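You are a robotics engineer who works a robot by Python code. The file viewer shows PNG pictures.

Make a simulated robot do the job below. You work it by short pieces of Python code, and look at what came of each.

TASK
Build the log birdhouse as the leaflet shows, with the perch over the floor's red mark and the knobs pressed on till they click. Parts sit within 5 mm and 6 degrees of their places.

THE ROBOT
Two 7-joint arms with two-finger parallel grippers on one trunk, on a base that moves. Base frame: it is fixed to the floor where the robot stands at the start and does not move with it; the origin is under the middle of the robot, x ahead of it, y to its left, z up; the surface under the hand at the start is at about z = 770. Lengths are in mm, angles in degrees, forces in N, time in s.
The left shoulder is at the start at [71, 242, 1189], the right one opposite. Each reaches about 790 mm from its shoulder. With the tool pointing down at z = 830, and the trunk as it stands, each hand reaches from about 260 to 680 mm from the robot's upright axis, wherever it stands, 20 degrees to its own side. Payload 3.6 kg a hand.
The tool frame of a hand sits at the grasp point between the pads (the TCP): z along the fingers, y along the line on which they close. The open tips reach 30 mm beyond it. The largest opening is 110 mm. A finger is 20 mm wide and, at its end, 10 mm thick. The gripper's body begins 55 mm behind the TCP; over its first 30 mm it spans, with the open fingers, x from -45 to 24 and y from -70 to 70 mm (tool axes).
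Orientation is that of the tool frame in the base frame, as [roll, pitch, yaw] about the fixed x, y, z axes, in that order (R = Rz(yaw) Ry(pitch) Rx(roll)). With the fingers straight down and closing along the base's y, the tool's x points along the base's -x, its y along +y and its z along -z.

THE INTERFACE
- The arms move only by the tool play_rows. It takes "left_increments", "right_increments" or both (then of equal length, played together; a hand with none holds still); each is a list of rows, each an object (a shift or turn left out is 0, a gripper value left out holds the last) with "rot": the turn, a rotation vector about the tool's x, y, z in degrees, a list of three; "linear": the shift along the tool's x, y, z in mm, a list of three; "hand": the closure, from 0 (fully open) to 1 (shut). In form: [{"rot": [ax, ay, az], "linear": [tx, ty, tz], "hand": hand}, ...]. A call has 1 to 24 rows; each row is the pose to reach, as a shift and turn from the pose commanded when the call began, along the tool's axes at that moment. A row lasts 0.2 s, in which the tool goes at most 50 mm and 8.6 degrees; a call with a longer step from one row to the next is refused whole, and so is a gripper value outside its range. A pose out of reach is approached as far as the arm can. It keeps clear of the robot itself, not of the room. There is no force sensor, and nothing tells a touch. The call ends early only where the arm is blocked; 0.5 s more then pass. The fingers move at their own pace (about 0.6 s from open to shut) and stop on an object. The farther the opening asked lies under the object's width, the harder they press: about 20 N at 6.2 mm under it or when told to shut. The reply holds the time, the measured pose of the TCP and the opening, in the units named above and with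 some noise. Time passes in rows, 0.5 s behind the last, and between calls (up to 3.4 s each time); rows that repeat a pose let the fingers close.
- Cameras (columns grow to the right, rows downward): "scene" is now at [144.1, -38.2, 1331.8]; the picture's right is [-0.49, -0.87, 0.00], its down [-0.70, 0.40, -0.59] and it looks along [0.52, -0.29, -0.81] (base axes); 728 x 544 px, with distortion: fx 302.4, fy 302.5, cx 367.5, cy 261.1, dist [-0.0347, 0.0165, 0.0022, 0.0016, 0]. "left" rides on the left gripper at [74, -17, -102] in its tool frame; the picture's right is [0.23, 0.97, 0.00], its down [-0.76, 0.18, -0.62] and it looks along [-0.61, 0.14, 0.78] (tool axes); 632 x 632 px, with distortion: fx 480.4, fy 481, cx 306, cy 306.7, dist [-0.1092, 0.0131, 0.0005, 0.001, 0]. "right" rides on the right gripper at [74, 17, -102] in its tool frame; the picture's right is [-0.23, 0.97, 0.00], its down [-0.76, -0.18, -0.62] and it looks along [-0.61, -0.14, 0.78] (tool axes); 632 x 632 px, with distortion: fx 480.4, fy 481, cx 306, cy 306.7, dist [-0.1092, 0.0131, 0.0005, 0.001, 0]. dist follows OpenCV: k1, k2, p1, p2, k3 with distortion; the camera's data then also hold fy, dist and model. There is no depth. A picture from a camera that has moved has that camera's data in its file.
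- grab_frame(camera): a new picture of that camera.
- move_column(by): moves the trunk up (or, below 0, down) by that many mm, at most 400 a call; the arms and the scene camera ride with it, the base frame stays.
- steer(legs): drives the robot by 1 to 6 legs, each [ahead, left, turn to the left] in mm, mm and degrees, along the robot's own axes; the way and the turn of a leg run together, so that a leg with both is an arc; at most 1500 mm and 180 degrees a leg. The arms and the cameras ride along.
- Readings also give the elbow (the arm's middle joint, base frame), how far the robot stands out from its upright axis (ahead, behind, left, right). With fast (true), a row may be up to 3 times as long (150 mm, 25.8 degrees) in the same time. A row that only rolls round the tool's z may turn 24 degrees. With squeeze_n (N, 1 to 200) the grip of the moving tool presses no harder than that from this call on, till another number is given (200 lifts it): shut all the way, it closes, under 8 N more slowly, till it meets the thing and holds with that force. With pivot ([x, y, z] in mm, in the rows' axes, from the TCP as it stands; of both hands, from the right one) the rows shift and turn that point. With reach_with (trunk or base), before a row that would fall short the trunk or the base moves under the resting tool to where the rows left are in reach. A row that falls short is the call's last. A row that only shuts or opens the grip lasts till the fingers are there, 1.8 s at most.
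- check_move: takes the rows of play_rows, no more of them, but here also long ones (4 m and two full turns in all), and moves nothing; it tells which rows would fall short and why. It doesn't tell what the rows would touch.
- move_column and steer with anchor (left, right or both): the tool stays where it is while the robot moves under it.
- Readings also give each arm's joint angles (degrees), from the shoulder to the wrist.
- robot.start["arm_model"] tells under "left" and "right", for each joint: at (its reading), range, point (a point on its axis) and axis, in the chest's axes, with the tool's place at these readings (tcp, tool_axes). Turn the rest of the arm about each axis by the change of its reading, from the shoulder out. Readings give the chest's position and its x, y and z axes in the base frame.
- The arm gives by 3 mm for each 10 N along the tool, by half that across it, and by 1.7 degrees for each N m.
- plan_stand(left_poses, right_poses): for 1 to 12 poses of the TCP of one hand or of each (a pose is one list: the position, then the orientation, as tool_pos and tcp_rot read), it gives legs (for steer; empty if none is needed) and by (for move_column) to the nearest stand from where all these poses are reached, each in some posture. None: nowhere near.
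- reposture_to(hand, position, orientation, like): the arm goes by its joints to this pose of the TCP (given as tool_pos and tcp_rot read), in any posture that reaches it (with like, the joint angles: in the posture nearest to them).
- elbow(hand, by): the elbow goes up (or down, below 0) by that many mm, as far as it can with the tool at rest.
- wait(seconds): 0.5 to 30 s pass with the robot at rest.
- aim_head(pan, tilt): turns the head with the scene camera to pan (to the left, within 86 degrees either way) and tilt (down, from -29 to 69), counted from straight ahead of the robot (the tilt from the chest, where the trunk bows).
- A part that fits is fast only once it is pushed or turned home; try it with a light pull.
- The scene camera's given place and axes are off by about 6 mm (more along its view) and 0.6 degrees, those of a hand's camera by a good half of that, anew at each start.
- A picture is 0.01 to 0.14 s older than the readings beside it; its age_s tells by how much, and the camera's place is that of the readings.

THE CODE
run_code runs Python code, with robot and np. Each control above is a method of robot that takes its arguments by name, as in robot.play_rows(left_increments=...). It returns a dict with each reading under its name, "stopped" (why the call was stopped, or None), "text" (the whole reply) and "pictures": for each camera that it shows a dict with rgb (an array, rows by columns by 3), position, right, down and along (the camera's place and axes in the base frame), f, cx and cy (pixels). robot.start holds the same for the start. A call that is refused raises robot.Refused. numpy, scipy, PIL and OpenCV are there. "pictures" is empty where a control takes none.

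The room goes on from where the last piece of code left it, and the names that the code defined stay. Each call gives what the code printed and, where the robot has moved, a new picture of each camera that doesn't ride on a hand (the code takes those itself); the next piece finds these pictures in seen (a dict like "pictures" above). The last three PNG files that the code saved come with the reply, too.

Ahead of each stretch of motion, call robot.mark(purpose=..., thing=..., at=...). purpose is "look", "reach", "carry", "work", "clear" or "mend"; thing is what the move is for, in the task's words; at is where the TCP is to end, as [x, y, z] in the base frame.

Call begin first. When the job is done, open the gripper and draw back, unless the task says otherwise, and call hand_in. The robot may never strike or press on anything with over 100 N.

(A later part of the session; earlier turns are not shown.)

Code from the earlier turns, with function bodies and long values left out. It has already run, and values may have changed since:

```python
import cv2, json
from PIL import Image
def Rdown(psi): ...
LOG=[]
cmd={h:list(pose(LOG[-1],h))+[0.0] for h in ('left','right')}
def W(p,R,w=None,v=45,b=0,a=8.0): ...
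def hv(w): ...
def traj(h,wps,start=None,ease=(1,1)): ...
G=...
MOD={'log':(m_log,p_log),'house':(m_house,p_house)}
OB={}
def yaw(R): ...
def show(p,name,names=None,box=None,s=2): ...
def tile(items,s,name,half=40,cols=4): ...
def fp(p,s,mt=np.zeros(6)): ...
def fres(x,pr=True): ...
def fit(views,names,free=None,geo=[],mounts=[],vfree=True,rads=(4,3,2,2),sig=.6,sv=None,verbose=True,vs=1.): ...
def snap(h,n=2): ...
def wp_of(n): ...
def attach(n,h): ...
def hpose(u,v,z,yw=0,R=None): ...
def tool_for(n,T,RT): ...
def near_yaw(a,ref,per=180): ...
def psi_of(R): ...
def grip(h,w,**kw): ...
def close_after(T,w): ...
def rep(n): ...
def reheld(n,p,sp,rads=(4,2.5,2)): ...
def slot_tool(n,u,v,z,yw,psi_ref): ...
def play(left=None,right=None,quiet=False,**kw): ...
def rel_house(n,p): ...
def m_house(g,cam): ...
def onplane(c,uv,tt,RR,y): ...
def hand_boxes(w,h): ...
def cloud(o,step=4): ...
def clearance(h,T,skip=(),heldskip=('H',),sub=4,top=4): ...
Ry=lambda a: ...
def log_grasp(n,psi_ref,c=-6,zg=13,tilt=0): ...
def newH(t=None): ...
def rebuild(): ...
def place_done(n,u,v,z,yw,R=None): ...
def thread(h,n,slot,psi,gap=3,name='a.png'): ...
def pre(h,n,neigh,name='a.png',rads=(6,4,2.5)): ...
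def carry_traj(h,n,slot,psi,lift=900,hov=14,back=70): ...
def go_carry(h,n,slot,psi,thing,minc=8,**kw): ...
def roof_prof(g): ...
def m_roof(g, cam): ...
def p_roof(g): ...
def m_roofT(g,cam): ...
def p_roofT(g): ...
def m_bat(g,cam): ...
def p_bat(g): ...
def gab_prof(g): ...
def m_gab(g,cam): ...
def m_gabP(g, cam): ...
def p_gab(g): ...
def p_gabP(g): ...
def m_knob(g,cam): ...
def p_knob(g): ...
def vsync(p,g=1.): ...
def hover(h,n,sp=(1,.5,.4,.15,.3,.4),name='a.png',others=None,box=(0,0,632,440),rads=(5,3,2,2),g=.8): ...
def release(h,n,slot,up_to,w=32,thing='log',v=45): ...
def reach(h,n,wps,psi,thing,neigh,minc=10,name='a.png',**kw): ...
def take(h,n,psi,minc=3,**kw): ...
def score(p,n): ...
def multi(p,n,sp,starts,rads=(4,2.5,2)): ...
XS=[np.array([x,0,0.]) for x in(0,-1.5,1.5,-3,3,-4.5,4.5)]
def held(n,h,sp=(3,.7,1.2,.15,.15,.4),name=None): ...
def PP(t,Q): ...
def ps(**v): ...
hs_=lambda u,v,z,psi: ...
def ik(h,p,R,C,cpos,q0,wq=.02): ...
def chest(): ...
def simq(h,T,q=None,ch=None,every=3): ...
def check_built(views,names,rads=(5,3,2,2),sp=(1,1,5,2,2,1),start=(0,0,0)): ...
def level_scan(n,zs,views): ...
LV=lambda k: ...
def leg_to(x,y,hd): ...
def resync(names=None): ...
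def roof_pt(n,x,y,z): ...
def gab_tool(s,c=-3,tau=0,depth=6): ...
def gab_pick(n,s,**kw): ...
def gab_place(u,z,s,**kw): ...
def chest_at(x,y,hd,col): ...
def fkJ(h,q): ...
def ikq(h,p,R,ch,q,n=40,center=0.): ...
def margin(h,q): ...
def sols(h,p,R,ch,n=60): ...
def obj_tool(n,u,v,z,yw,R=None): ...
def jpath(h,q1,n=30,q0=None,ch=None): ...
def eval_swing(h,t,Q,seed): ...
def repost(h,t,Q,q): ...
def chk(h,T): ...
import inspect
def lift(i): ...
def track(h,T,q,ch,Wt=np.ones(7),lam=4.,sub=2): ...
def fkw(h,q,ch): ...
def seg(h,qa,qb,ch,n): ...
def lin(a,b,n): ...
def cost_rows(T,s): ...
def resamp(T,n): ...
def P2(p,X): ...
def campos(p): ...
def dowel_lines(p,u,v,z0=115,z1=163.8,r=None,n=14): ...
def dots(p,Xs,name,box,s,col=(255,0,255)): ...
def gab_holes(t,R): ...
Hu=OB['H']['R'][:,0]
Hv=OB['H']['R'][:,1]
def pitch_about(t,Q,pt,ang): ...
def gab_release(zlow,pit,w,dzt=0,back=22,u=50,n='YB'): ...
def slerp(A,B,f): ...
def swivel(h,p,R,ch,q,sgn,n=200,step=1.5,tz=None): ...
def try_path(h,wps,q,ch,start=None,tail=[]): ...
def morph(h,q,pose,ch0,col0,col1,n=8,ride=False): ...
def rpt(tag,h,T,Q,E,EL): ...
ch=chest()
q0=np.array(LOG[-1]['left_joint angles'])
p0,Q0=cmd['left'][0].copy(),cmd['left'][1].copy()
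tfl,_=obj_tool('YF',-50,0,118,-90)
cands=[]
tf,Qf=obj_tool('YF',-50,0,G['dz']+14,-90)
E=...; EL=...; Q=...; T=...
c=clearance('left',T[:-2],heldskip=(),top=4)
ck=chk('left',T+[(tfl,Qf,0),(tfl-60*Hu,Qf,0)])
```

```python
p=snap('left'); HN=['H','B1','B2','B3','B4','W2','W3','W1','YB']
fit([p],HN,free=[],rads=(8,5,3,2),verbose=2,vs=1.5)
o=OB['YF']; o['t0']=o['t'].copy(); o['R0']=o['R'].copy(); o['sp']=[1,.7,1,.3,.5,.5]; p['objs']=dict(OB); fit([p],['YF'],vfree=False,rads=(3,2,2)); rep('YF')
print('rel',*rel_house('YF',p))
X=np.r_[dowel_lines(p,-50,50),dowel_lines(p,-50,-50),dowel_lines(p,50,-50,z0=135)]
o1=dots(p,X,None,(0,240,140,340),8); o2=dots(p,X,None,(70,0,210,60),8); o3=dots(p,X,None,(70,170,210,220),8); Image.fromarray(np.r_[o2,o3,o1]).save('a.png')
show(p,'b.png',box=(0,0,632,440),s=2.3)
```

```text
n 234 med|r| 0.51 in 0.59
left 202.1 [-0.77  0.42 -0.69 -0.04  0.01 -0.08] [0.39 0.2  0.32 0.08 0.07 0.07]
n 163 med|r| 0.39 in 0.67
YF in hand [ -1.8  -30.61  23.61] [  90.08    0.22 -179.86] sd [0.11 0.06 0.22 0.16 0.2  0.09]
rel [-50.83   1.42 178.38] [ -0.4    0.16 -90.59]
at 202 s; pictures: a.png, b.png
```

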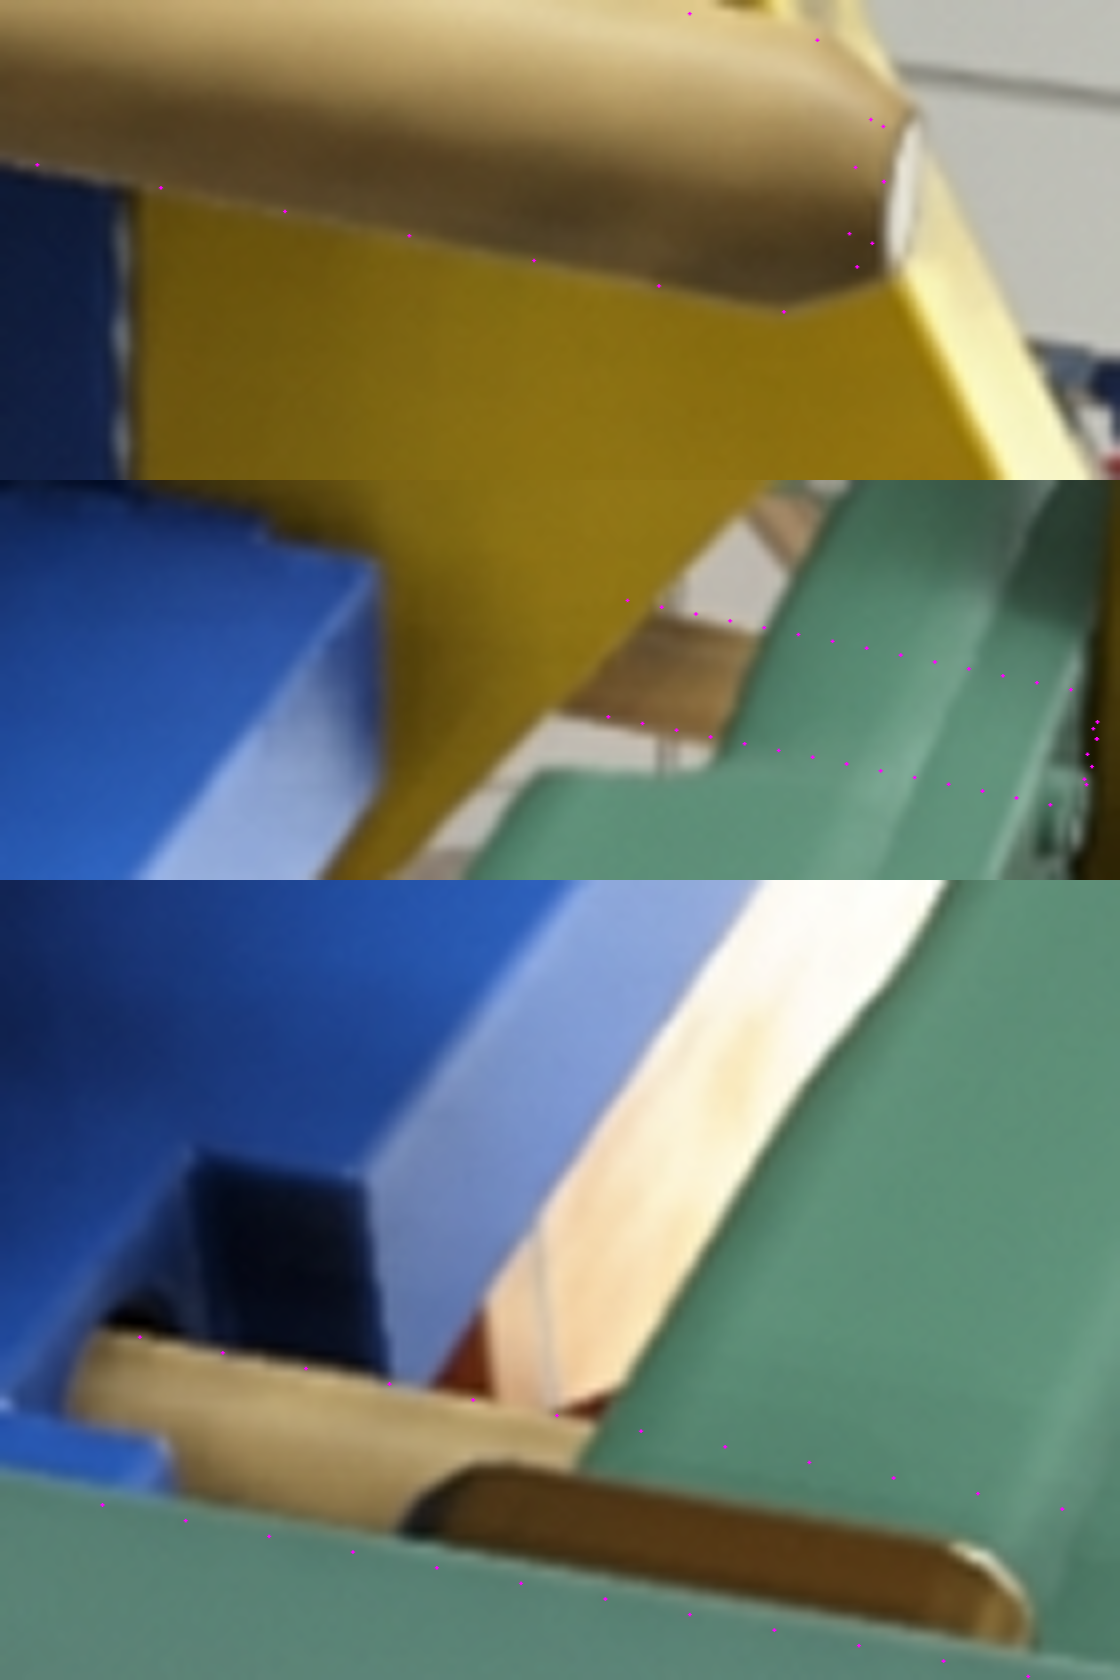

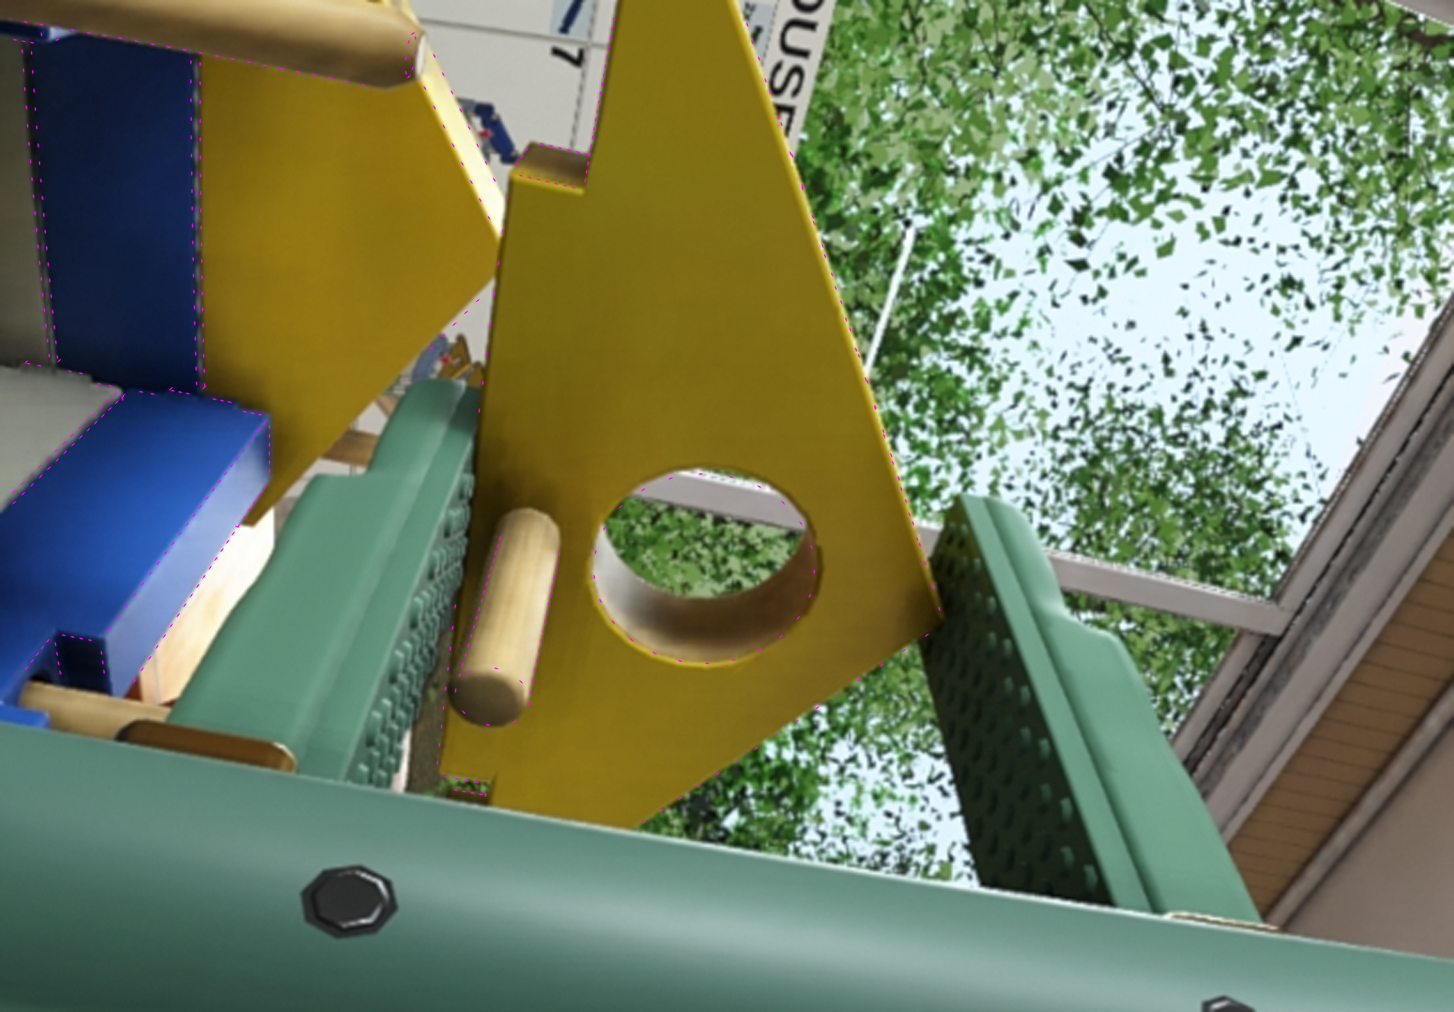

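```python
vsync(p,1.)
t1,Q1=obj_tool('YF',-50,0,166,-90); t2,_=obj_tool('YF',-50,0,146,-90)
T=traj('left',[W(t1,Q1,v=9,b=2),W(t2,Q1,v=9)],ease=(0,0)); print(len(T),clearance('left',T),chk('left',T))
play(left=T)
p=snap('left'); fit([p],HN,free=[],rads=(8,5,3,2),verbose=2,vs=1.5); print('rel',*rel_house('YF',p)); show(p,'a.png',box=(0,0,632,440),s=2.3)
```

```text
4 [('B3', (23.8, '*YF3', 3)), ('B4', (23.8, '*YF3', 3)), ('B1', (26.4, 'f4', 3)), ('H', (32.5, 'f4', 0))] every row is in reach
203.2 left [ 484.03 -295.2   956.  ] err [ 0.36 -0.57  1.53] [ 0.14 -0.33 -0.21] grip 59.8 q [2.6, -2.2, -47.6, 77.7, -72.5, -81.0, 33.3]
n 214 med|r| 0.68 in 0.53
left 203.2 [-0.84  1.07 -1.99 -0.03 -0.15  0.08] [0.47 0.22 0.24 0.07 0.06 0.08]
rel [-50.27   0.6  145.98] [  0.45   0.2  -90.13]
at 203 s; pictures: scene, a.png
```

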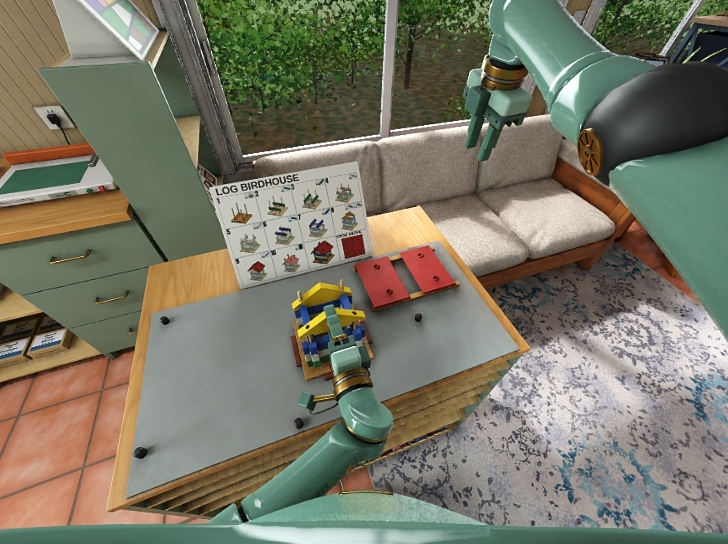

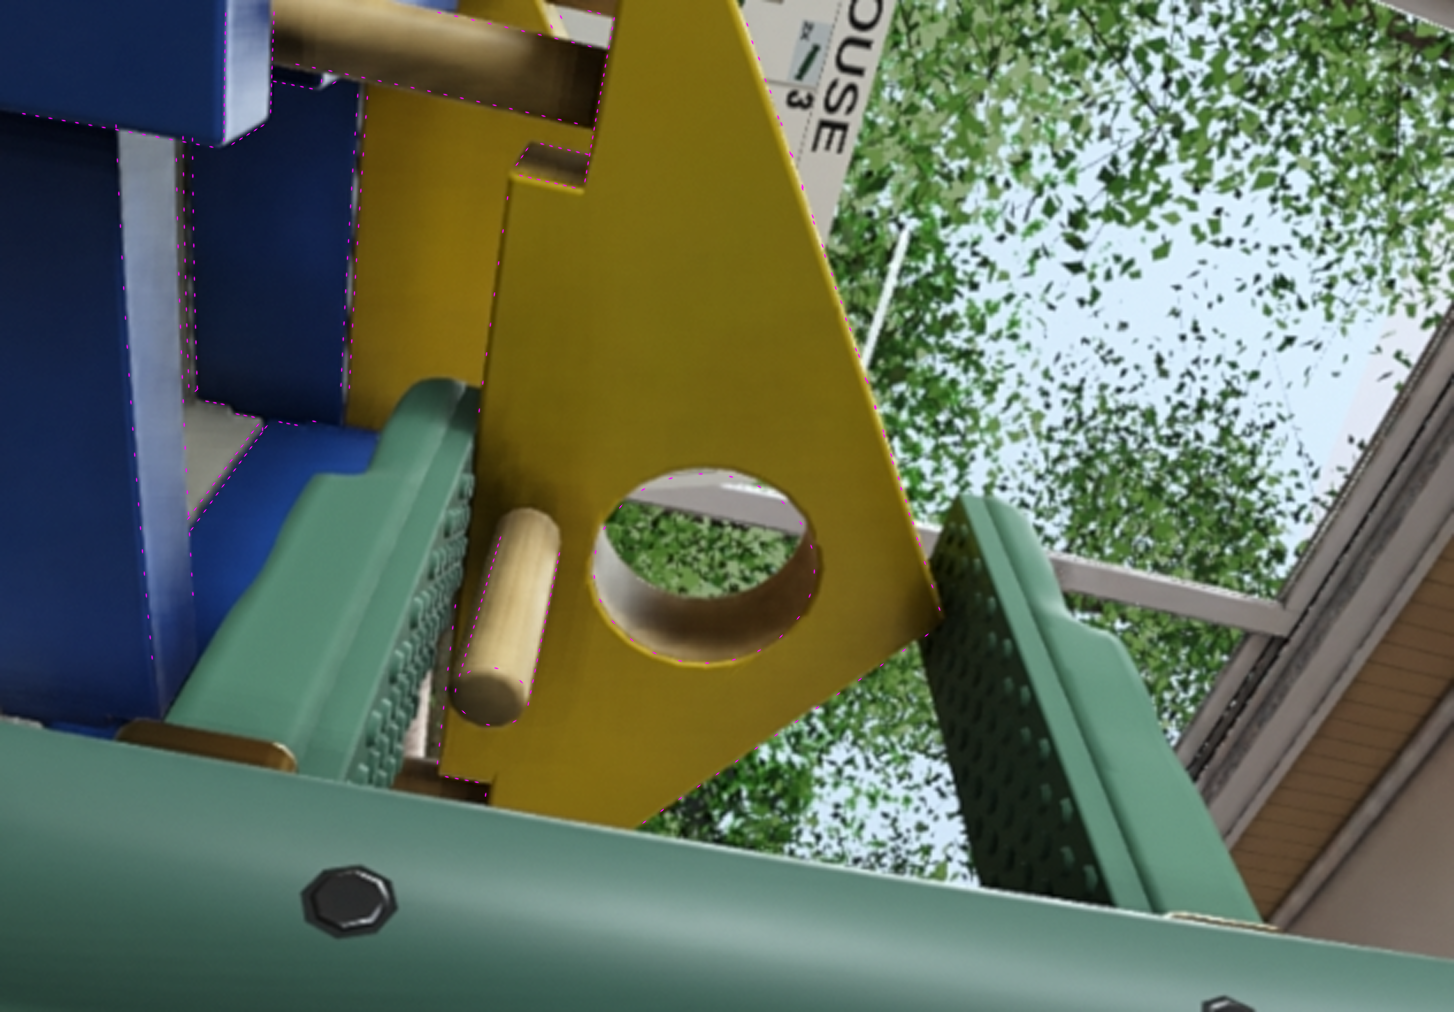

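```python
vsync(p,.7)
ta,Qa=obj_tool('YF',-50,0,121.8,-90)
T1=traj('left',[W(ta,Qa,v=11)],ease=(0,1))
tb=ta-19*Hu; tc=tb-14*Hu+[0,0,-10]; td=tc-28*Hu
T2=[(ta,Qa,hv(66))]+traj('left',[W(tb,Qa,v=9,b=2),W(tc,Qa,v=9,b=4),W(td,Qa,v=18)],start=(ta,Qa,hv(66)),ease=(0,1))
print(len(T1),len(T2),clearance('left',T1+T2,heldskip=('H','B1','B2','B3','B4'),top=4)); ck=chk('left',T1+T2); print(ck)
if 'every row' in ck:
    play(left=T1)
    robot.mark(purpose='clear',thing='perch gable',at=td.round().tolist())
    place_done('YF',-50,0,108,-90)
    play(left=T2)
    p=snap('left'); fit([p],HN,free=[],rads=(8,5,3,2),verbose=2,vs=1.5); show(p,'a.png',box=(0,0,632,440),s=2.3)
    check_built([p],['YF','YB'])
```

```text
3 8 [('B1', (2.8, 'f2', 6)), ('W3', (21.6, '*YF3', 9)), ('W4', (21.6, '*YF3', 9)), ('W2', (25.1, 'f2', 8))]
every row is in reach
204.1 left [ 484.47 -294.47  931.91] err [0.79 0.16 1.64] [-0.04  0.12  0.1 ] grip 59.8 q [4.4, -2.8, -48.8, 71.1, -71.9, -83.2, 39.5]
206.3 left [ 424.85 -286.38  921.15] err [ 1.16 -2.82  0.88] [-0.19  0.25  0.13] grip 65.8 q [1.7, -1.9, -58.1, 71.6, -65.9, -95.1, 45.2]
n 259 med|r| 0.52 in 0.64
left 206.3 [-0.74  1.42 -0.46  0.06 -0.1  -0.08] [0.24 0.25 0.3  0.07 0.08 0.08]
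YF [-50.43  -0.11 107.76] [  1.08  -0.32 -89.81] sd [0.4  0.24 0.09 0.18 0.35 0.33]
YB [ 50.    -0.02 107.33] [ -0.59  -0.04 -90.1 ] sd [1.   0.99 0.74 0.68 1.16 0.96]
at 206 s; pictures: scene, a.png
```

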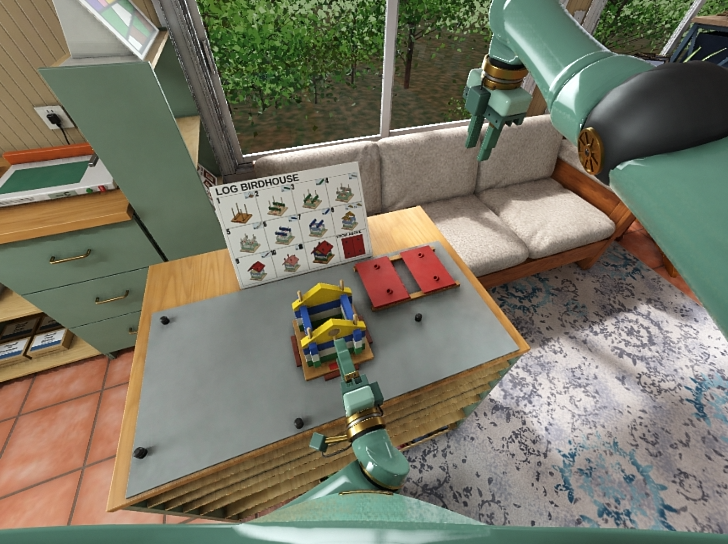

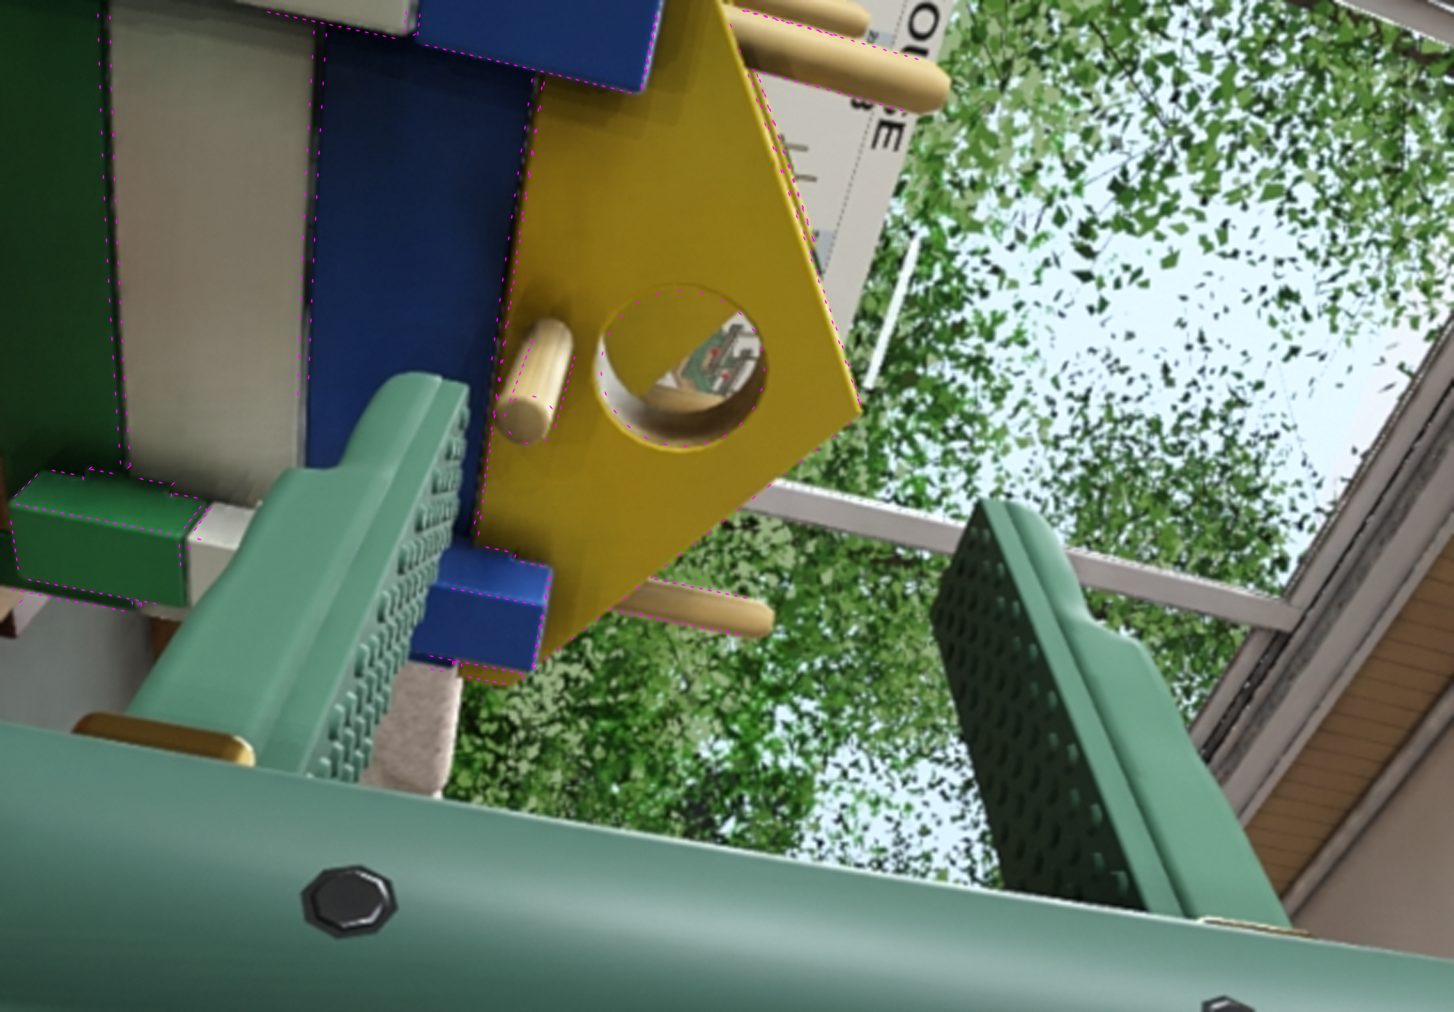

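```python
vsync(p,.7)
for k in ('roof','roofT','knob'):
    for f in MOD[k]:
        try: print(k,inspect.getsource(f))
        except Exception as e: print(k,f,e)
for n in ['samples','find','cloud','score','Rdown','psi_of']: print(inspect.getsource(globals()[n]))
print(XS)
```

```text
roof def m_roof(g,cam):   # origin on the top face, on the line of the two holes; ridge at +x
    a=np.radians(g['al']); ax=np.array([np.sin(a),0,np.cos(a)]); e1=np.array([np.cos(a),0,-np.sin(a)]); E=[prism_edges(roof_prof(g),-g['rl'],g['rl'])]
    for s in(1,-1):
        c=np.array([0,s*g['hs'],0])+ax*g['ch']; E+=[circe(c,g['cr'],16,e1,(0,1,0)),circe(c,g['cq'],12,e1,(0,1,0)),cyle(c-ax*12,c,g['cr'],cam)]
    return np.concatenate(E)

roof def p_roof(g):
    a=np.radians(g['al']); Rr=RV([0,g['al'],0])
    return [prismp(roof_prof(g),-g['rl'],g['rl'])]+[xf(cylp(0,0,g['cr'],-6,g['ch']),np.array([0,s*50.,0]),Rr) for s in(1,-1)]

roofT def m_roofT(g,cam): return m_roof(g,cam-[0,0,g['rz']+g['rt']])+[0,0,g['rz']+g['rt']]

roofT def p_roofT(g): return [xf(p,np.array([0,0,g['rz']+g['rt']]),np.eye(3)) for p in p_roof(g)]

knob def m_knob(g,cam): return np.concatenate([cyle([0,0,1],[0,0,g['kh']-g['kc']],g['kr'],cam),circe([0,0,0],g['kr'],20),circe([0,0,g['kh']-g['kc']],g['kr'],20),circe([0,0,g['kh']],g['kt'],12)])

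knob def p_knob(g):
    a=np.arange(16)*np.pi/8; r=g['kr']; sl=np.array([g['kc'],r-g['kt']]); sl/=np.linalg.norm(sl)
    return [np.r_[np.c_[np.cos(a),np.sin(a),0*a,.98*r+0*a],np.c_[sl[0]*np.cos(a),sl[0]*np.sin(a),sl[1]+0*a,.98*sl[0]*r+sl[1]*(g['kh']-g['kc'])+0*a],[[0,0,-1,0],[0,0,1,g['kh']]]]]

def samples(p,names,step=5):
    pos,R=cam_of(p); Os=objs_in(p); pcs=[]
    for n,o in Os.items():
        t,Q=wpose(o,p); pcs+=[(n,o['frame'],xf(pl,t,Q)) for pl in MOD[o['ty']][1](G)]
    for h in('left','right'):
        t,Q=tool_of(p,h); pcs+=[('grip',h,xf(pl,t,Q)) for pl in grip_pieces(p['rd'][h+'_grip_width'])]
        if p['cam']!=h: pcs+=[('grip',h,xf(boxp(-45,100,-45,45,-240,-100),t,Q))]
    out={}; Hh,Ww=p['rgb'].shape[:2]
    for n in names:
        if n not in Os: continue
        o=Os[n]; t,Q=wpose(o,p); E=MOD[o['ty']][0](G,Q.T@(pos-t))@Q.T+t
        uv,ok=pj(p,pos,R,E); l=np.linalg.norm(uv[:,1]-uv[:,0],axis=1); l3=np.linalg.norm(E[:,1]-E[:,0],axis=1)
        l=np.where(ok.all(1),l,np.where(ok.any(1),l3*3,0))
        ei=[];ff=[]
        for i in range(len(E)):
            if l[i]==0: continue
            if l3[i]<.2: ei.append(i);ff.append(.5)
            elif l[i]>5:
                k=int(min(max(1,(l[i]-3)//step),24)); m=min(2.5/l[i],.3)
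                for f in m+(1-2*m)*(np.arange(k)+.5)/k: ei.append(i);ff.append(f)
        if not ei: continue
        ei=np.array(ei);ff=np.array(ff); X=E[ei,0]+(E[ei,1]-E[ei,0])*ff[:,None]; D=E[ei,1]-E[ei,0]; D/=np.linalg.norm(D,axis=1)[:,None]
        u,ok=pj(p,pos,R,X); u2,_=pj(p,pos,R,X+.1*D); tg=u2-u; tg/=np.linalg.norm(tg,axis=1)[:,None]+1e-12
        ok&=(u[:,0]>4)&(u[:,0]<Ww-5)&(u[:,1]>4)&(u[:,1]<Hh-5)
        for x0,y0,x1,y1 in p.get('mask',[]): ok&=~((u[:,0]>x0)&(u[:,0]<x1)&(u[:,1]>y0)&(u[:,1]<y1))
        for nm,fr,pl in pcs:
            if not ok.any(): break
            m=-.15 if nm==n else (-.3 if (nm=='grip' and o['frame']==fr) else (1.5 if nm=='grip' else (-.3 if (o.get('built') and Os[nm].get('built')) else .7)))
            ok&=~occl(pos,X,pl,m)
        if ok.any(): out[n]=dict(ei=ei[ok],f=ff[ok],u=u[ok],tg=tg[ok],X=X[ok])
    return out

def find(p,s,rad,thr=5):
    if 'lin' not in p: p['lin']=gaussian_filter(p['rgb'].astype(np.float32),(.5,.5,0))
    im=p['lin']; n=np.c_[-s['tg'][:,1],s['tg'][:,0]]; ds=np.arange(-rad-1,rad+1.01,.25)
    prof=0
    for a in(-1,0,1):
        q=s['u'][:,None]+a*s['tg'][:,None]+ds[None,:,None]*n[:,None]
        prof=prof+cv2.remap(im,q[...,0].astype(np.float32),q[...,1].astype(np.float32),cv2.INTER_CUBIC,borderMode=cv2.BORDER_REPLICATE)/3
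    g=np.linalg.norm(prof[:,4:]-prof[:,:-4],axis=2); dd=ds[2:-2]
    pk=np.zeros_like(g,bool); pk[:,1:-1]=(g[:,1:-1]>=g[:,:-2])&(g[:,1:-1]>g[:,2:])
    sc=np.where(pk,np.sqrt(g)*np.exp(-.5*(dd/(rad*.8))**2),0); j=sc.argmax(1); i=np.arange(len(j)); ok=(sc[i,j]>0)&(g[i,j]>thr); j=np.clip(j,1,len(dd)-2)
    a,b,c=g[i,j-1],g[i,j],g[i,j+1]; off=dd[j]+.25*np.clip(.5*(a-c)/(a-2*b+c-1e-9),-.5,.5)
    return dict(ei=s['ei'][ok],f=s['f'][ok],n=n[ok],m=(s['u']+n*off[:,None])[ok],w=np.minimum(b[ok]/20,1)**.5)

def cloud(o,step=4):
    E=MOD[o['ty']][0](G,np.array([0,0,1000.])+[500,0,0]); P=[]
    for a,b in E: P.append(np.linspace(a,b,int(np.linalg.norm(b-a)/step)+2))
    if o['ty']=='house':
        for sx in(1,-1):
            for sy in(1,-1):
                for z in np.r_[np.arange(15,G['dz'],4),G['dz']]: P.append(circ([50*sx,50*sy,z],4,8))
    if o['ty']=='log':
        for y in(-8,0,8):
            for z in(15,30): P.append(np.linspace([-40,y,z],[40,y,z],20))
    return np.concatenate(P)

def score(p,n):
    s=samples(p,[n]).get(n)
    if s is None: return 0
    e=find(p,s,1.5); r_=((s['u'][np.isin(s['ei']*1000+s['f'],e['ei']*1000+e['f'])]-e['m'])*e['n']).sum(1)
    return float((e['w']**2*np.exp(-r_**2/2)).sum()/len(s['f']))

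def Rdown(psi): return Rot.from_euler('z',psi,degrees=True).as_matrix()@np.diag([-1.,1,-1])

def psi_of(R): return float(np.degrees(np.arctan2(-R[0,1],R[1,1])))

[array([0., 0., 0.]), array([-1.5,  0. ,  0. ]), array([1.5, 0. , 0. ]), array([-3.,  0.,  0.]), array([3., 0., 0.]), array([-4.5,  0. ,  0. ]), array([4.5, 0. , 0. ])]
at 206 s; pictures: none, as the robot has not moved
```

```python
X=np.r_[dowel_lines(p,-50,50,z0=135),dowel_lines(p,-50,-50,z0=135),dowel_lines(p,50,50,z0=135)]
o1=dots(p,X,None,(310,0,430,60),9); o2=dots(p,X,None,(240,235,360,295),9); Image.fromarray(np.r_[o1,o2]).save('a.png')
ch=chest(); q0=np.array(LOG[-1]['left_joint angles']); p0,Q0=cmd['left'][0].copy(),cmd['left'][1].copy()
def knob_grasp(n,psi,tip=5): return wp_of(n)[0]+[0,0,30+tip],Rdown(psi)
for psi in (-100,-130,-70):
  tk,Qk=knob_grasp('K3',psi)
  for mid,f in [([440,-150,915],.35),([470,-100,910],.5),([500,-60,900],.5)]:
    T,Q,E,EL=try_path('left',[W(p0+25*Hv+[0,0,0],Q0,v=40,b=20),W(mid,slerp(Q0,Qk,f),w=40,b=80),W(tk+[0,0,55],Qk)],q0,ch,tail=[(tk,Qk,0)]); rpt(str(psi),"left",T,Q,E,EL)
    print('   ',clearance('left',T,top=3,sub=2),chk('left',T+[(tk,Qk,0)])[:150])
```

```text
-100 13 end [-18.  60. -20.  97.  68. -68. -31.] E 0.4 mg 17 J4max 127.0 el [ 350.  300. 1172.] minel 1028.0
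    [('YF', (15.3, 'f2', 0)), ('B4', (32.7, 'f2', 0)), ('W4', (32.9, 'f2', 0))] every row is in reach
-100 13 end [-19.  58. -18.  97.  68. -70. -32.] E 0.5 mg 18 J4max 126.0 el [ 344.  299. 1166.] minel 1028.0
    [('YF', (15.2, 'f2', 0)), ('B4', (29.6, 'f1', 3)), ('W4', (32.8, 'f2', 0))] every row is in reach
-100 13 end [-15.  63. -26.  97.  68. -65. -29.] E 0.3 mg 20 J4max 124.0 el [ 363.  301. 1183.] minel 1028.0
    [('YF', (15.1, 'f2', 0)), ('B4', (25.7, 'f2', 2)), ('W4', (30.9, 'f2', 2))] every row is in reach
-130 14 end [ -5.  69. -42.  97.  68. -57. -55.] E 0.5 mg 17 J4max 127.0 el [ 390.  299. 1204.] minel 1028.0
    [('YF', (15.3, 'f2', 0)), ('B4', (32.6, 'f2', 0)), ('W4', (32.8, 'f2', 0))] every row is in reach
-130 14 end [ -6.  69. -41.  97.  68. -58. -56.] E 0.4 mg 17 J4max 127.0 el [ 389.  299. 1203.] minel 1028.0
    [('YF', (15.2, 'f2', 0)), ('B4', (31.7, 'f1', 3)), ('W4', (32.7, 'f2', 0))] every row is in reach
-130 14 end [ -1.  70. -47.  97.  68. -56. -54.] E 0.5 mg 20 J4max 124.0 el [ 397.  298. 1210.] minel 1028.0
    [('YF', (15.1, 'f2', 0)), ('B4', (26.2, 'f2', 2)), ('H', (32.6, 'f1', 2))] every row is in reach
-70 14 end [-22.  41.   2.  97.  64. -86. -11.] E 0.5 mg 18 J4max 126.0 el [ 284.  268. 1111.] minel 1028.0
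    [('YF', (15.3, 'f2', 0)), ('B4', (32.7, 'f2', 0)), ('W4', (32.9, 'f2', 0))] every row is in reach
-70 14 end [-22.  38.   5.  97.  63. -89. -13.] E 0.4 mg 19 J4max 125.0 el [ 275.  259. 1102.] minel 1028.0
    [('YF', (15.2, 'f2', 0)), ('B4', (27.6, 'f2', 3)), ('W4', (32.8, 'f2', 0))] every row is in reach
-70 14 end [-22.  46.  -3.  97.  65. -82.  -8.] E 0.4 mg 21 J4max 123.0 el [ 299.  280. 1126.] minel 1028.0
    [('YF', (15.1, 'f2', 0)), ('B4', (24.9, 'f2', 2)), ('W4', (29.1, 'f2', 2))] every row is in reach
at 206 s; pictures: scene, a.png
```

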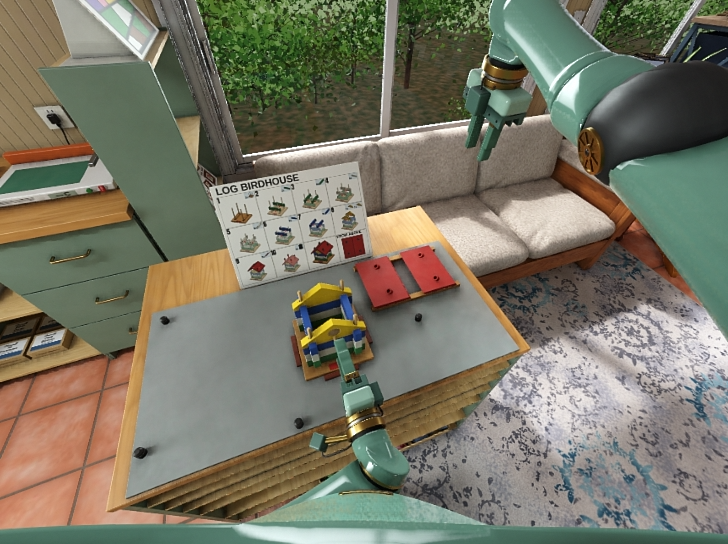

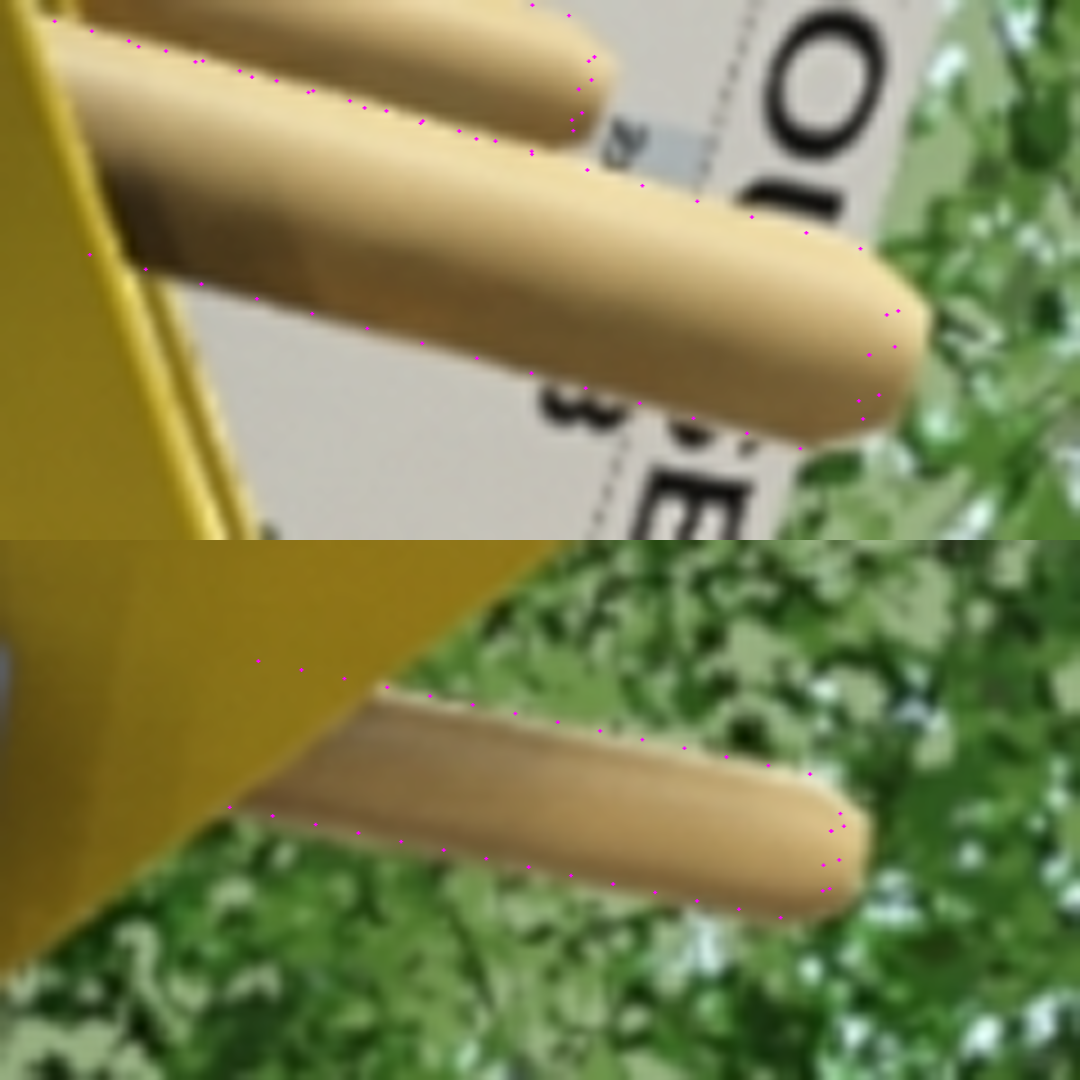

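```python
G['dz']=167.1; G['dc']=3.
tk,Qk=knob_grasp('K3',-110)
T,Q,E,EL=try_path('left',[W(p0+25*Hv,Q0,v=40,b=20),W([445,-140,915],slerp(Q0,Qk,.38),w=42,b=80),W(tk+[0,0,50],Qk)],q0,ch,tail=[(tk,Qk,0)]); rpt('K3',"left",T,Q,E,EL)
c=clearance('left',T,top=4); ck=chk('left',T+[(tk,Qk,0)]); print(c,ck)
if 'every row' in ck:
    robot.mark(purpose='reach',thing='knob',at=tk.round().tolist())
    r=play(left=T); print(r['left_elbow'])
    p=snap('left'); show(p,'a.png',box=(0,0,632,440),s=2.3)
    p2=snap('scene'); show(p2,'b.png',box=(260,260,420,400),s=7)
```

```text
K3 13 end [-14.  64. -28.  97.  68. -64. -39.] E 0.5 mg 17 J4max 127.0 el [ 367.  301. 1186.] minel 1028.0
[('YF', (15.3, 'f2', 0)), ('B4', (32.6, 'f2', 0)), ('W4', (32.8, 'f2', 0)), ('K3', (33.5, 'f1', 12))] every row is in reach
210.0 left [518.46 133.62 865.75] err [ 2.05 -0.15  2.91] [-0.06 -0.24  0.07] grip 41.8 q [-12.3, 76.7, -33.2, 107.2, 71.6, -60.5, -30.7]
[397.1, 292.6, 1253.1]
at 210 s; pictures: scene, a.png, b.png
```

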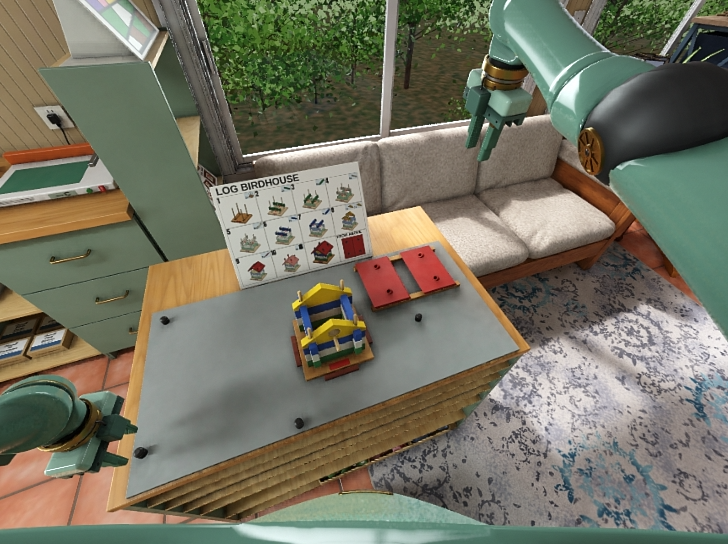

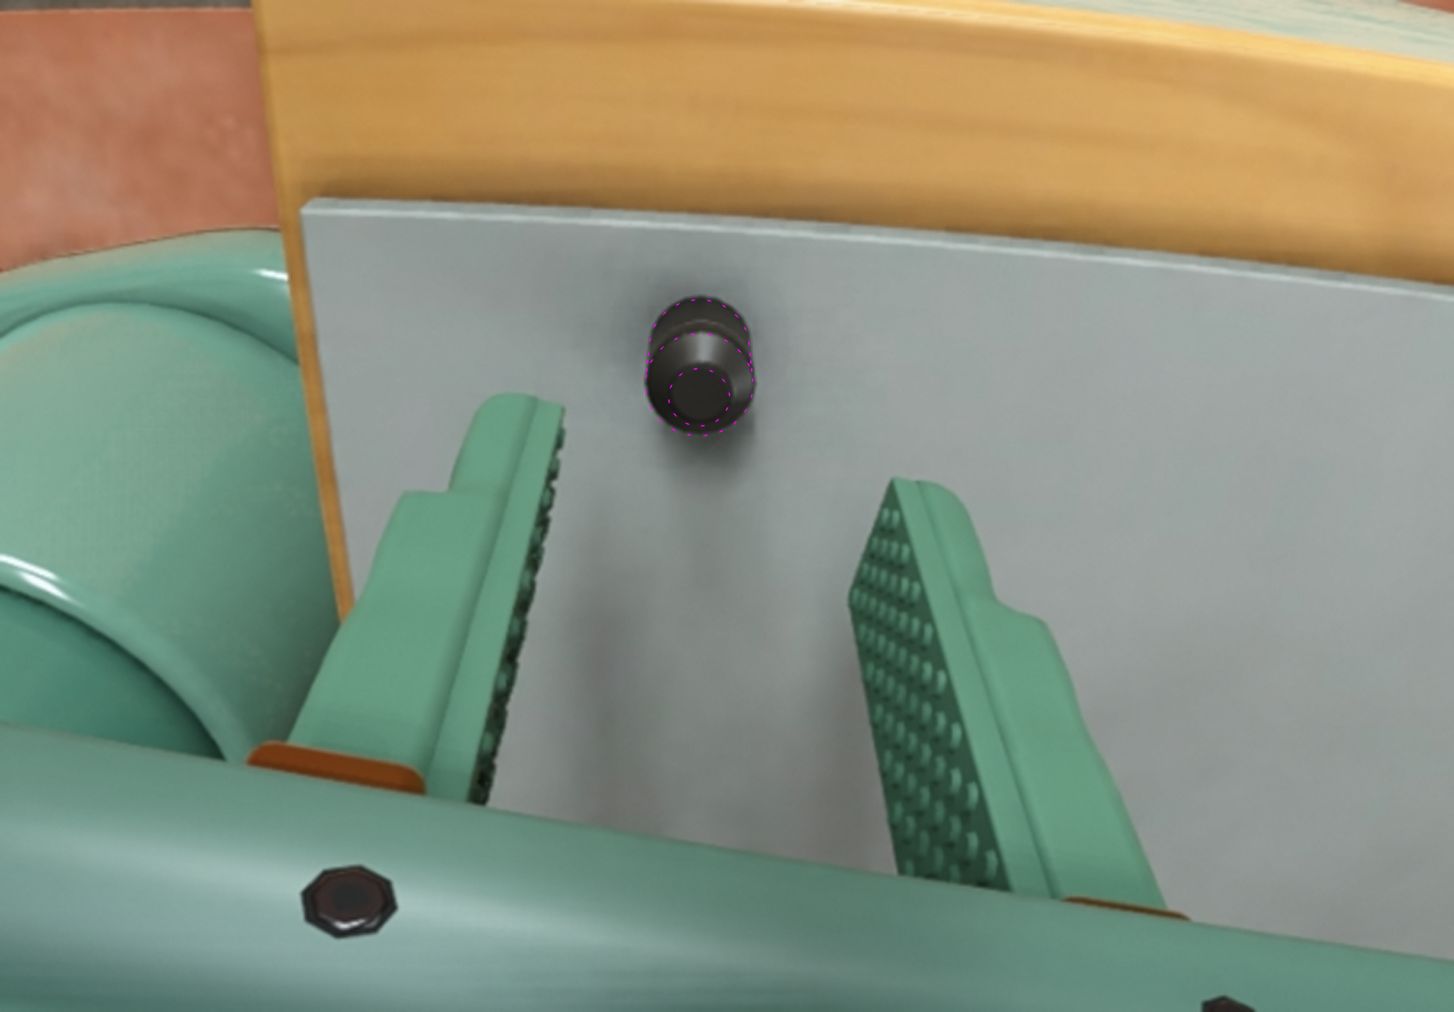

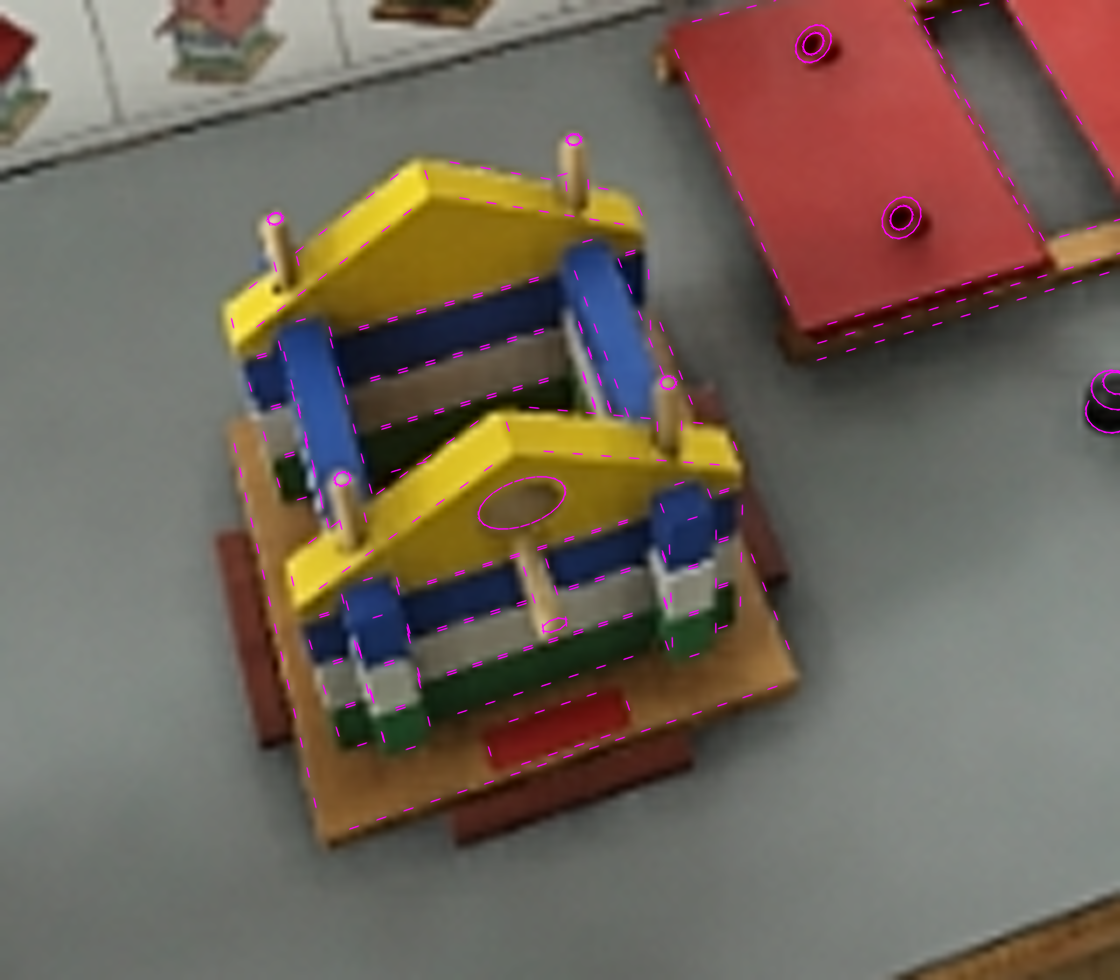

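```python
p=snap('left',4); x0,y0,x1,y1=270,118,340,200
o=cv2.resize(p['rgb'][y0:y1,x0:x1],None,fx=12,fy=12,interpolation=cv2.INTER_CUBIC).astype(float); o=(255*(o/255)**.5).astype(np.uint8); Image.fromarray(o).save('a.png')
p=pre('left','K3',[],name=None,rads=(3,2)); show(p,'b.png',box=(x0,y0,x1,y1),s=12)
```

```text
n 46 med|r| 0.38 in 0.67
left 210.0 [-0.   -0.01 -0.42  0.   -0.   -0.  ] [0.93 0.94 0.88 0.12 0.12 0.12]
K3 [516.8 134.3   0. ] -0.0 moved [0.38 0.52 0.  ]
at 210 s; pictures: a.png, b.png
```

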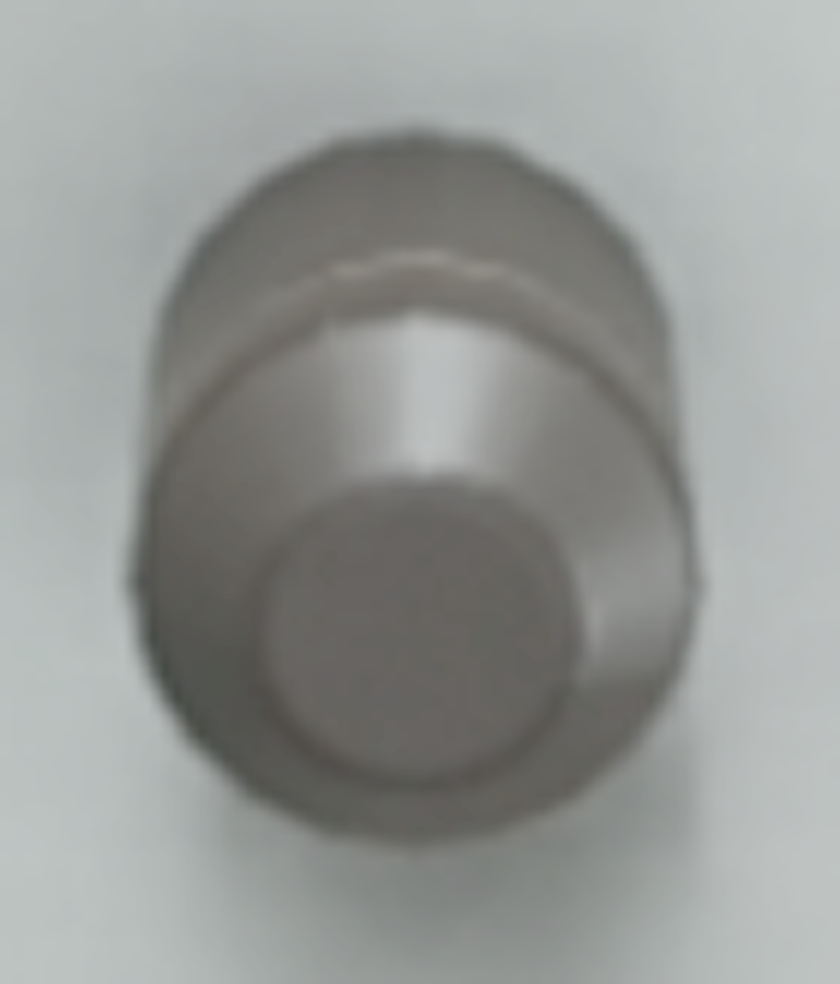

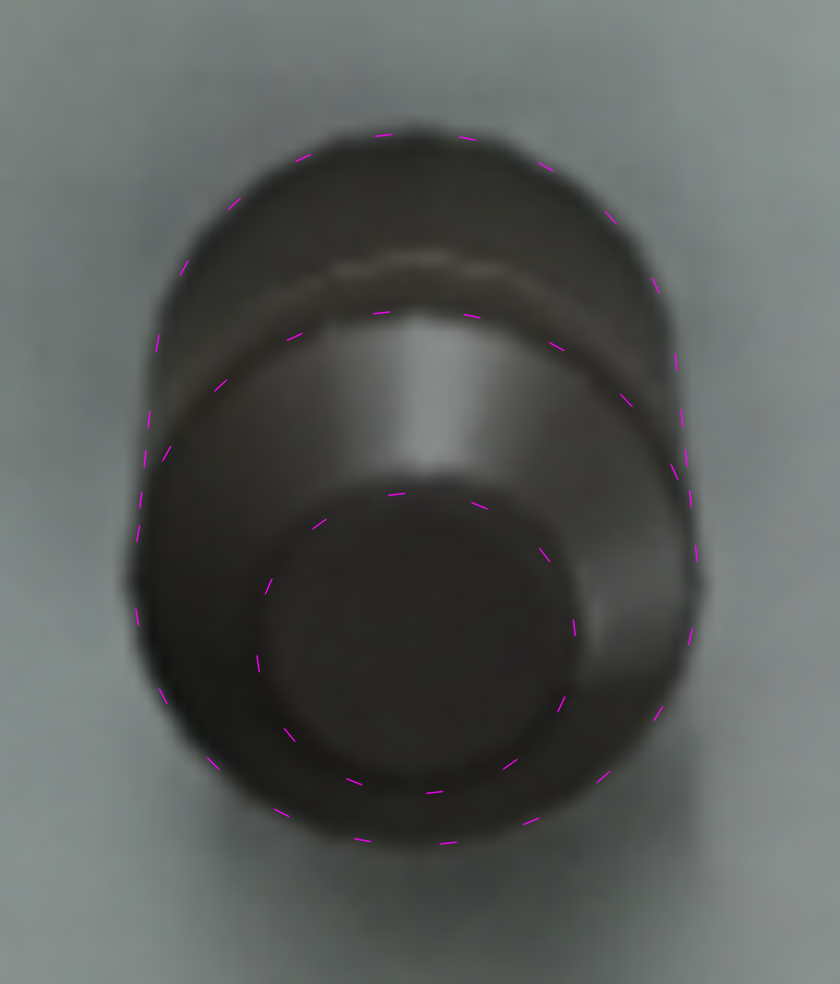

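```python
G['kt']=5.0; G['kr']=8.85; G['kh']=21.0; G['kc']=4.6
tk,Qk=knob_grasp('K3',-110,tip=4)
T=traj('left',[W(tk+[0,0,24],Qk,v=22,b=5),W(tk,Qk,v=16)]); print(len(T),tk-cmd['left'][0],clearance('left',T))
r=play(left=close_after(T,6))
p=snap('left'); o=attach('K3','left'); print(o['t']); show(snap('left'),'a.png',box=(180,130,440,340),s=5)
```

```text
4 [ -1.67   0.68 -53.48] [('table', (4.0, '', 3)), ('K3', (12.1, 'f2', 1))]
212.1 left [517.03 134.45 810.34] err [ 0.23  0.15 -1.5 ] [0.29 0.13 0.09] grip 16.9 q [-8.9, 66.6, -36.0, 96.4, 68.1, -60.3, -36.8]
[ 0.  0. 34.]
at 212 s; pictures: scene, a.png
```

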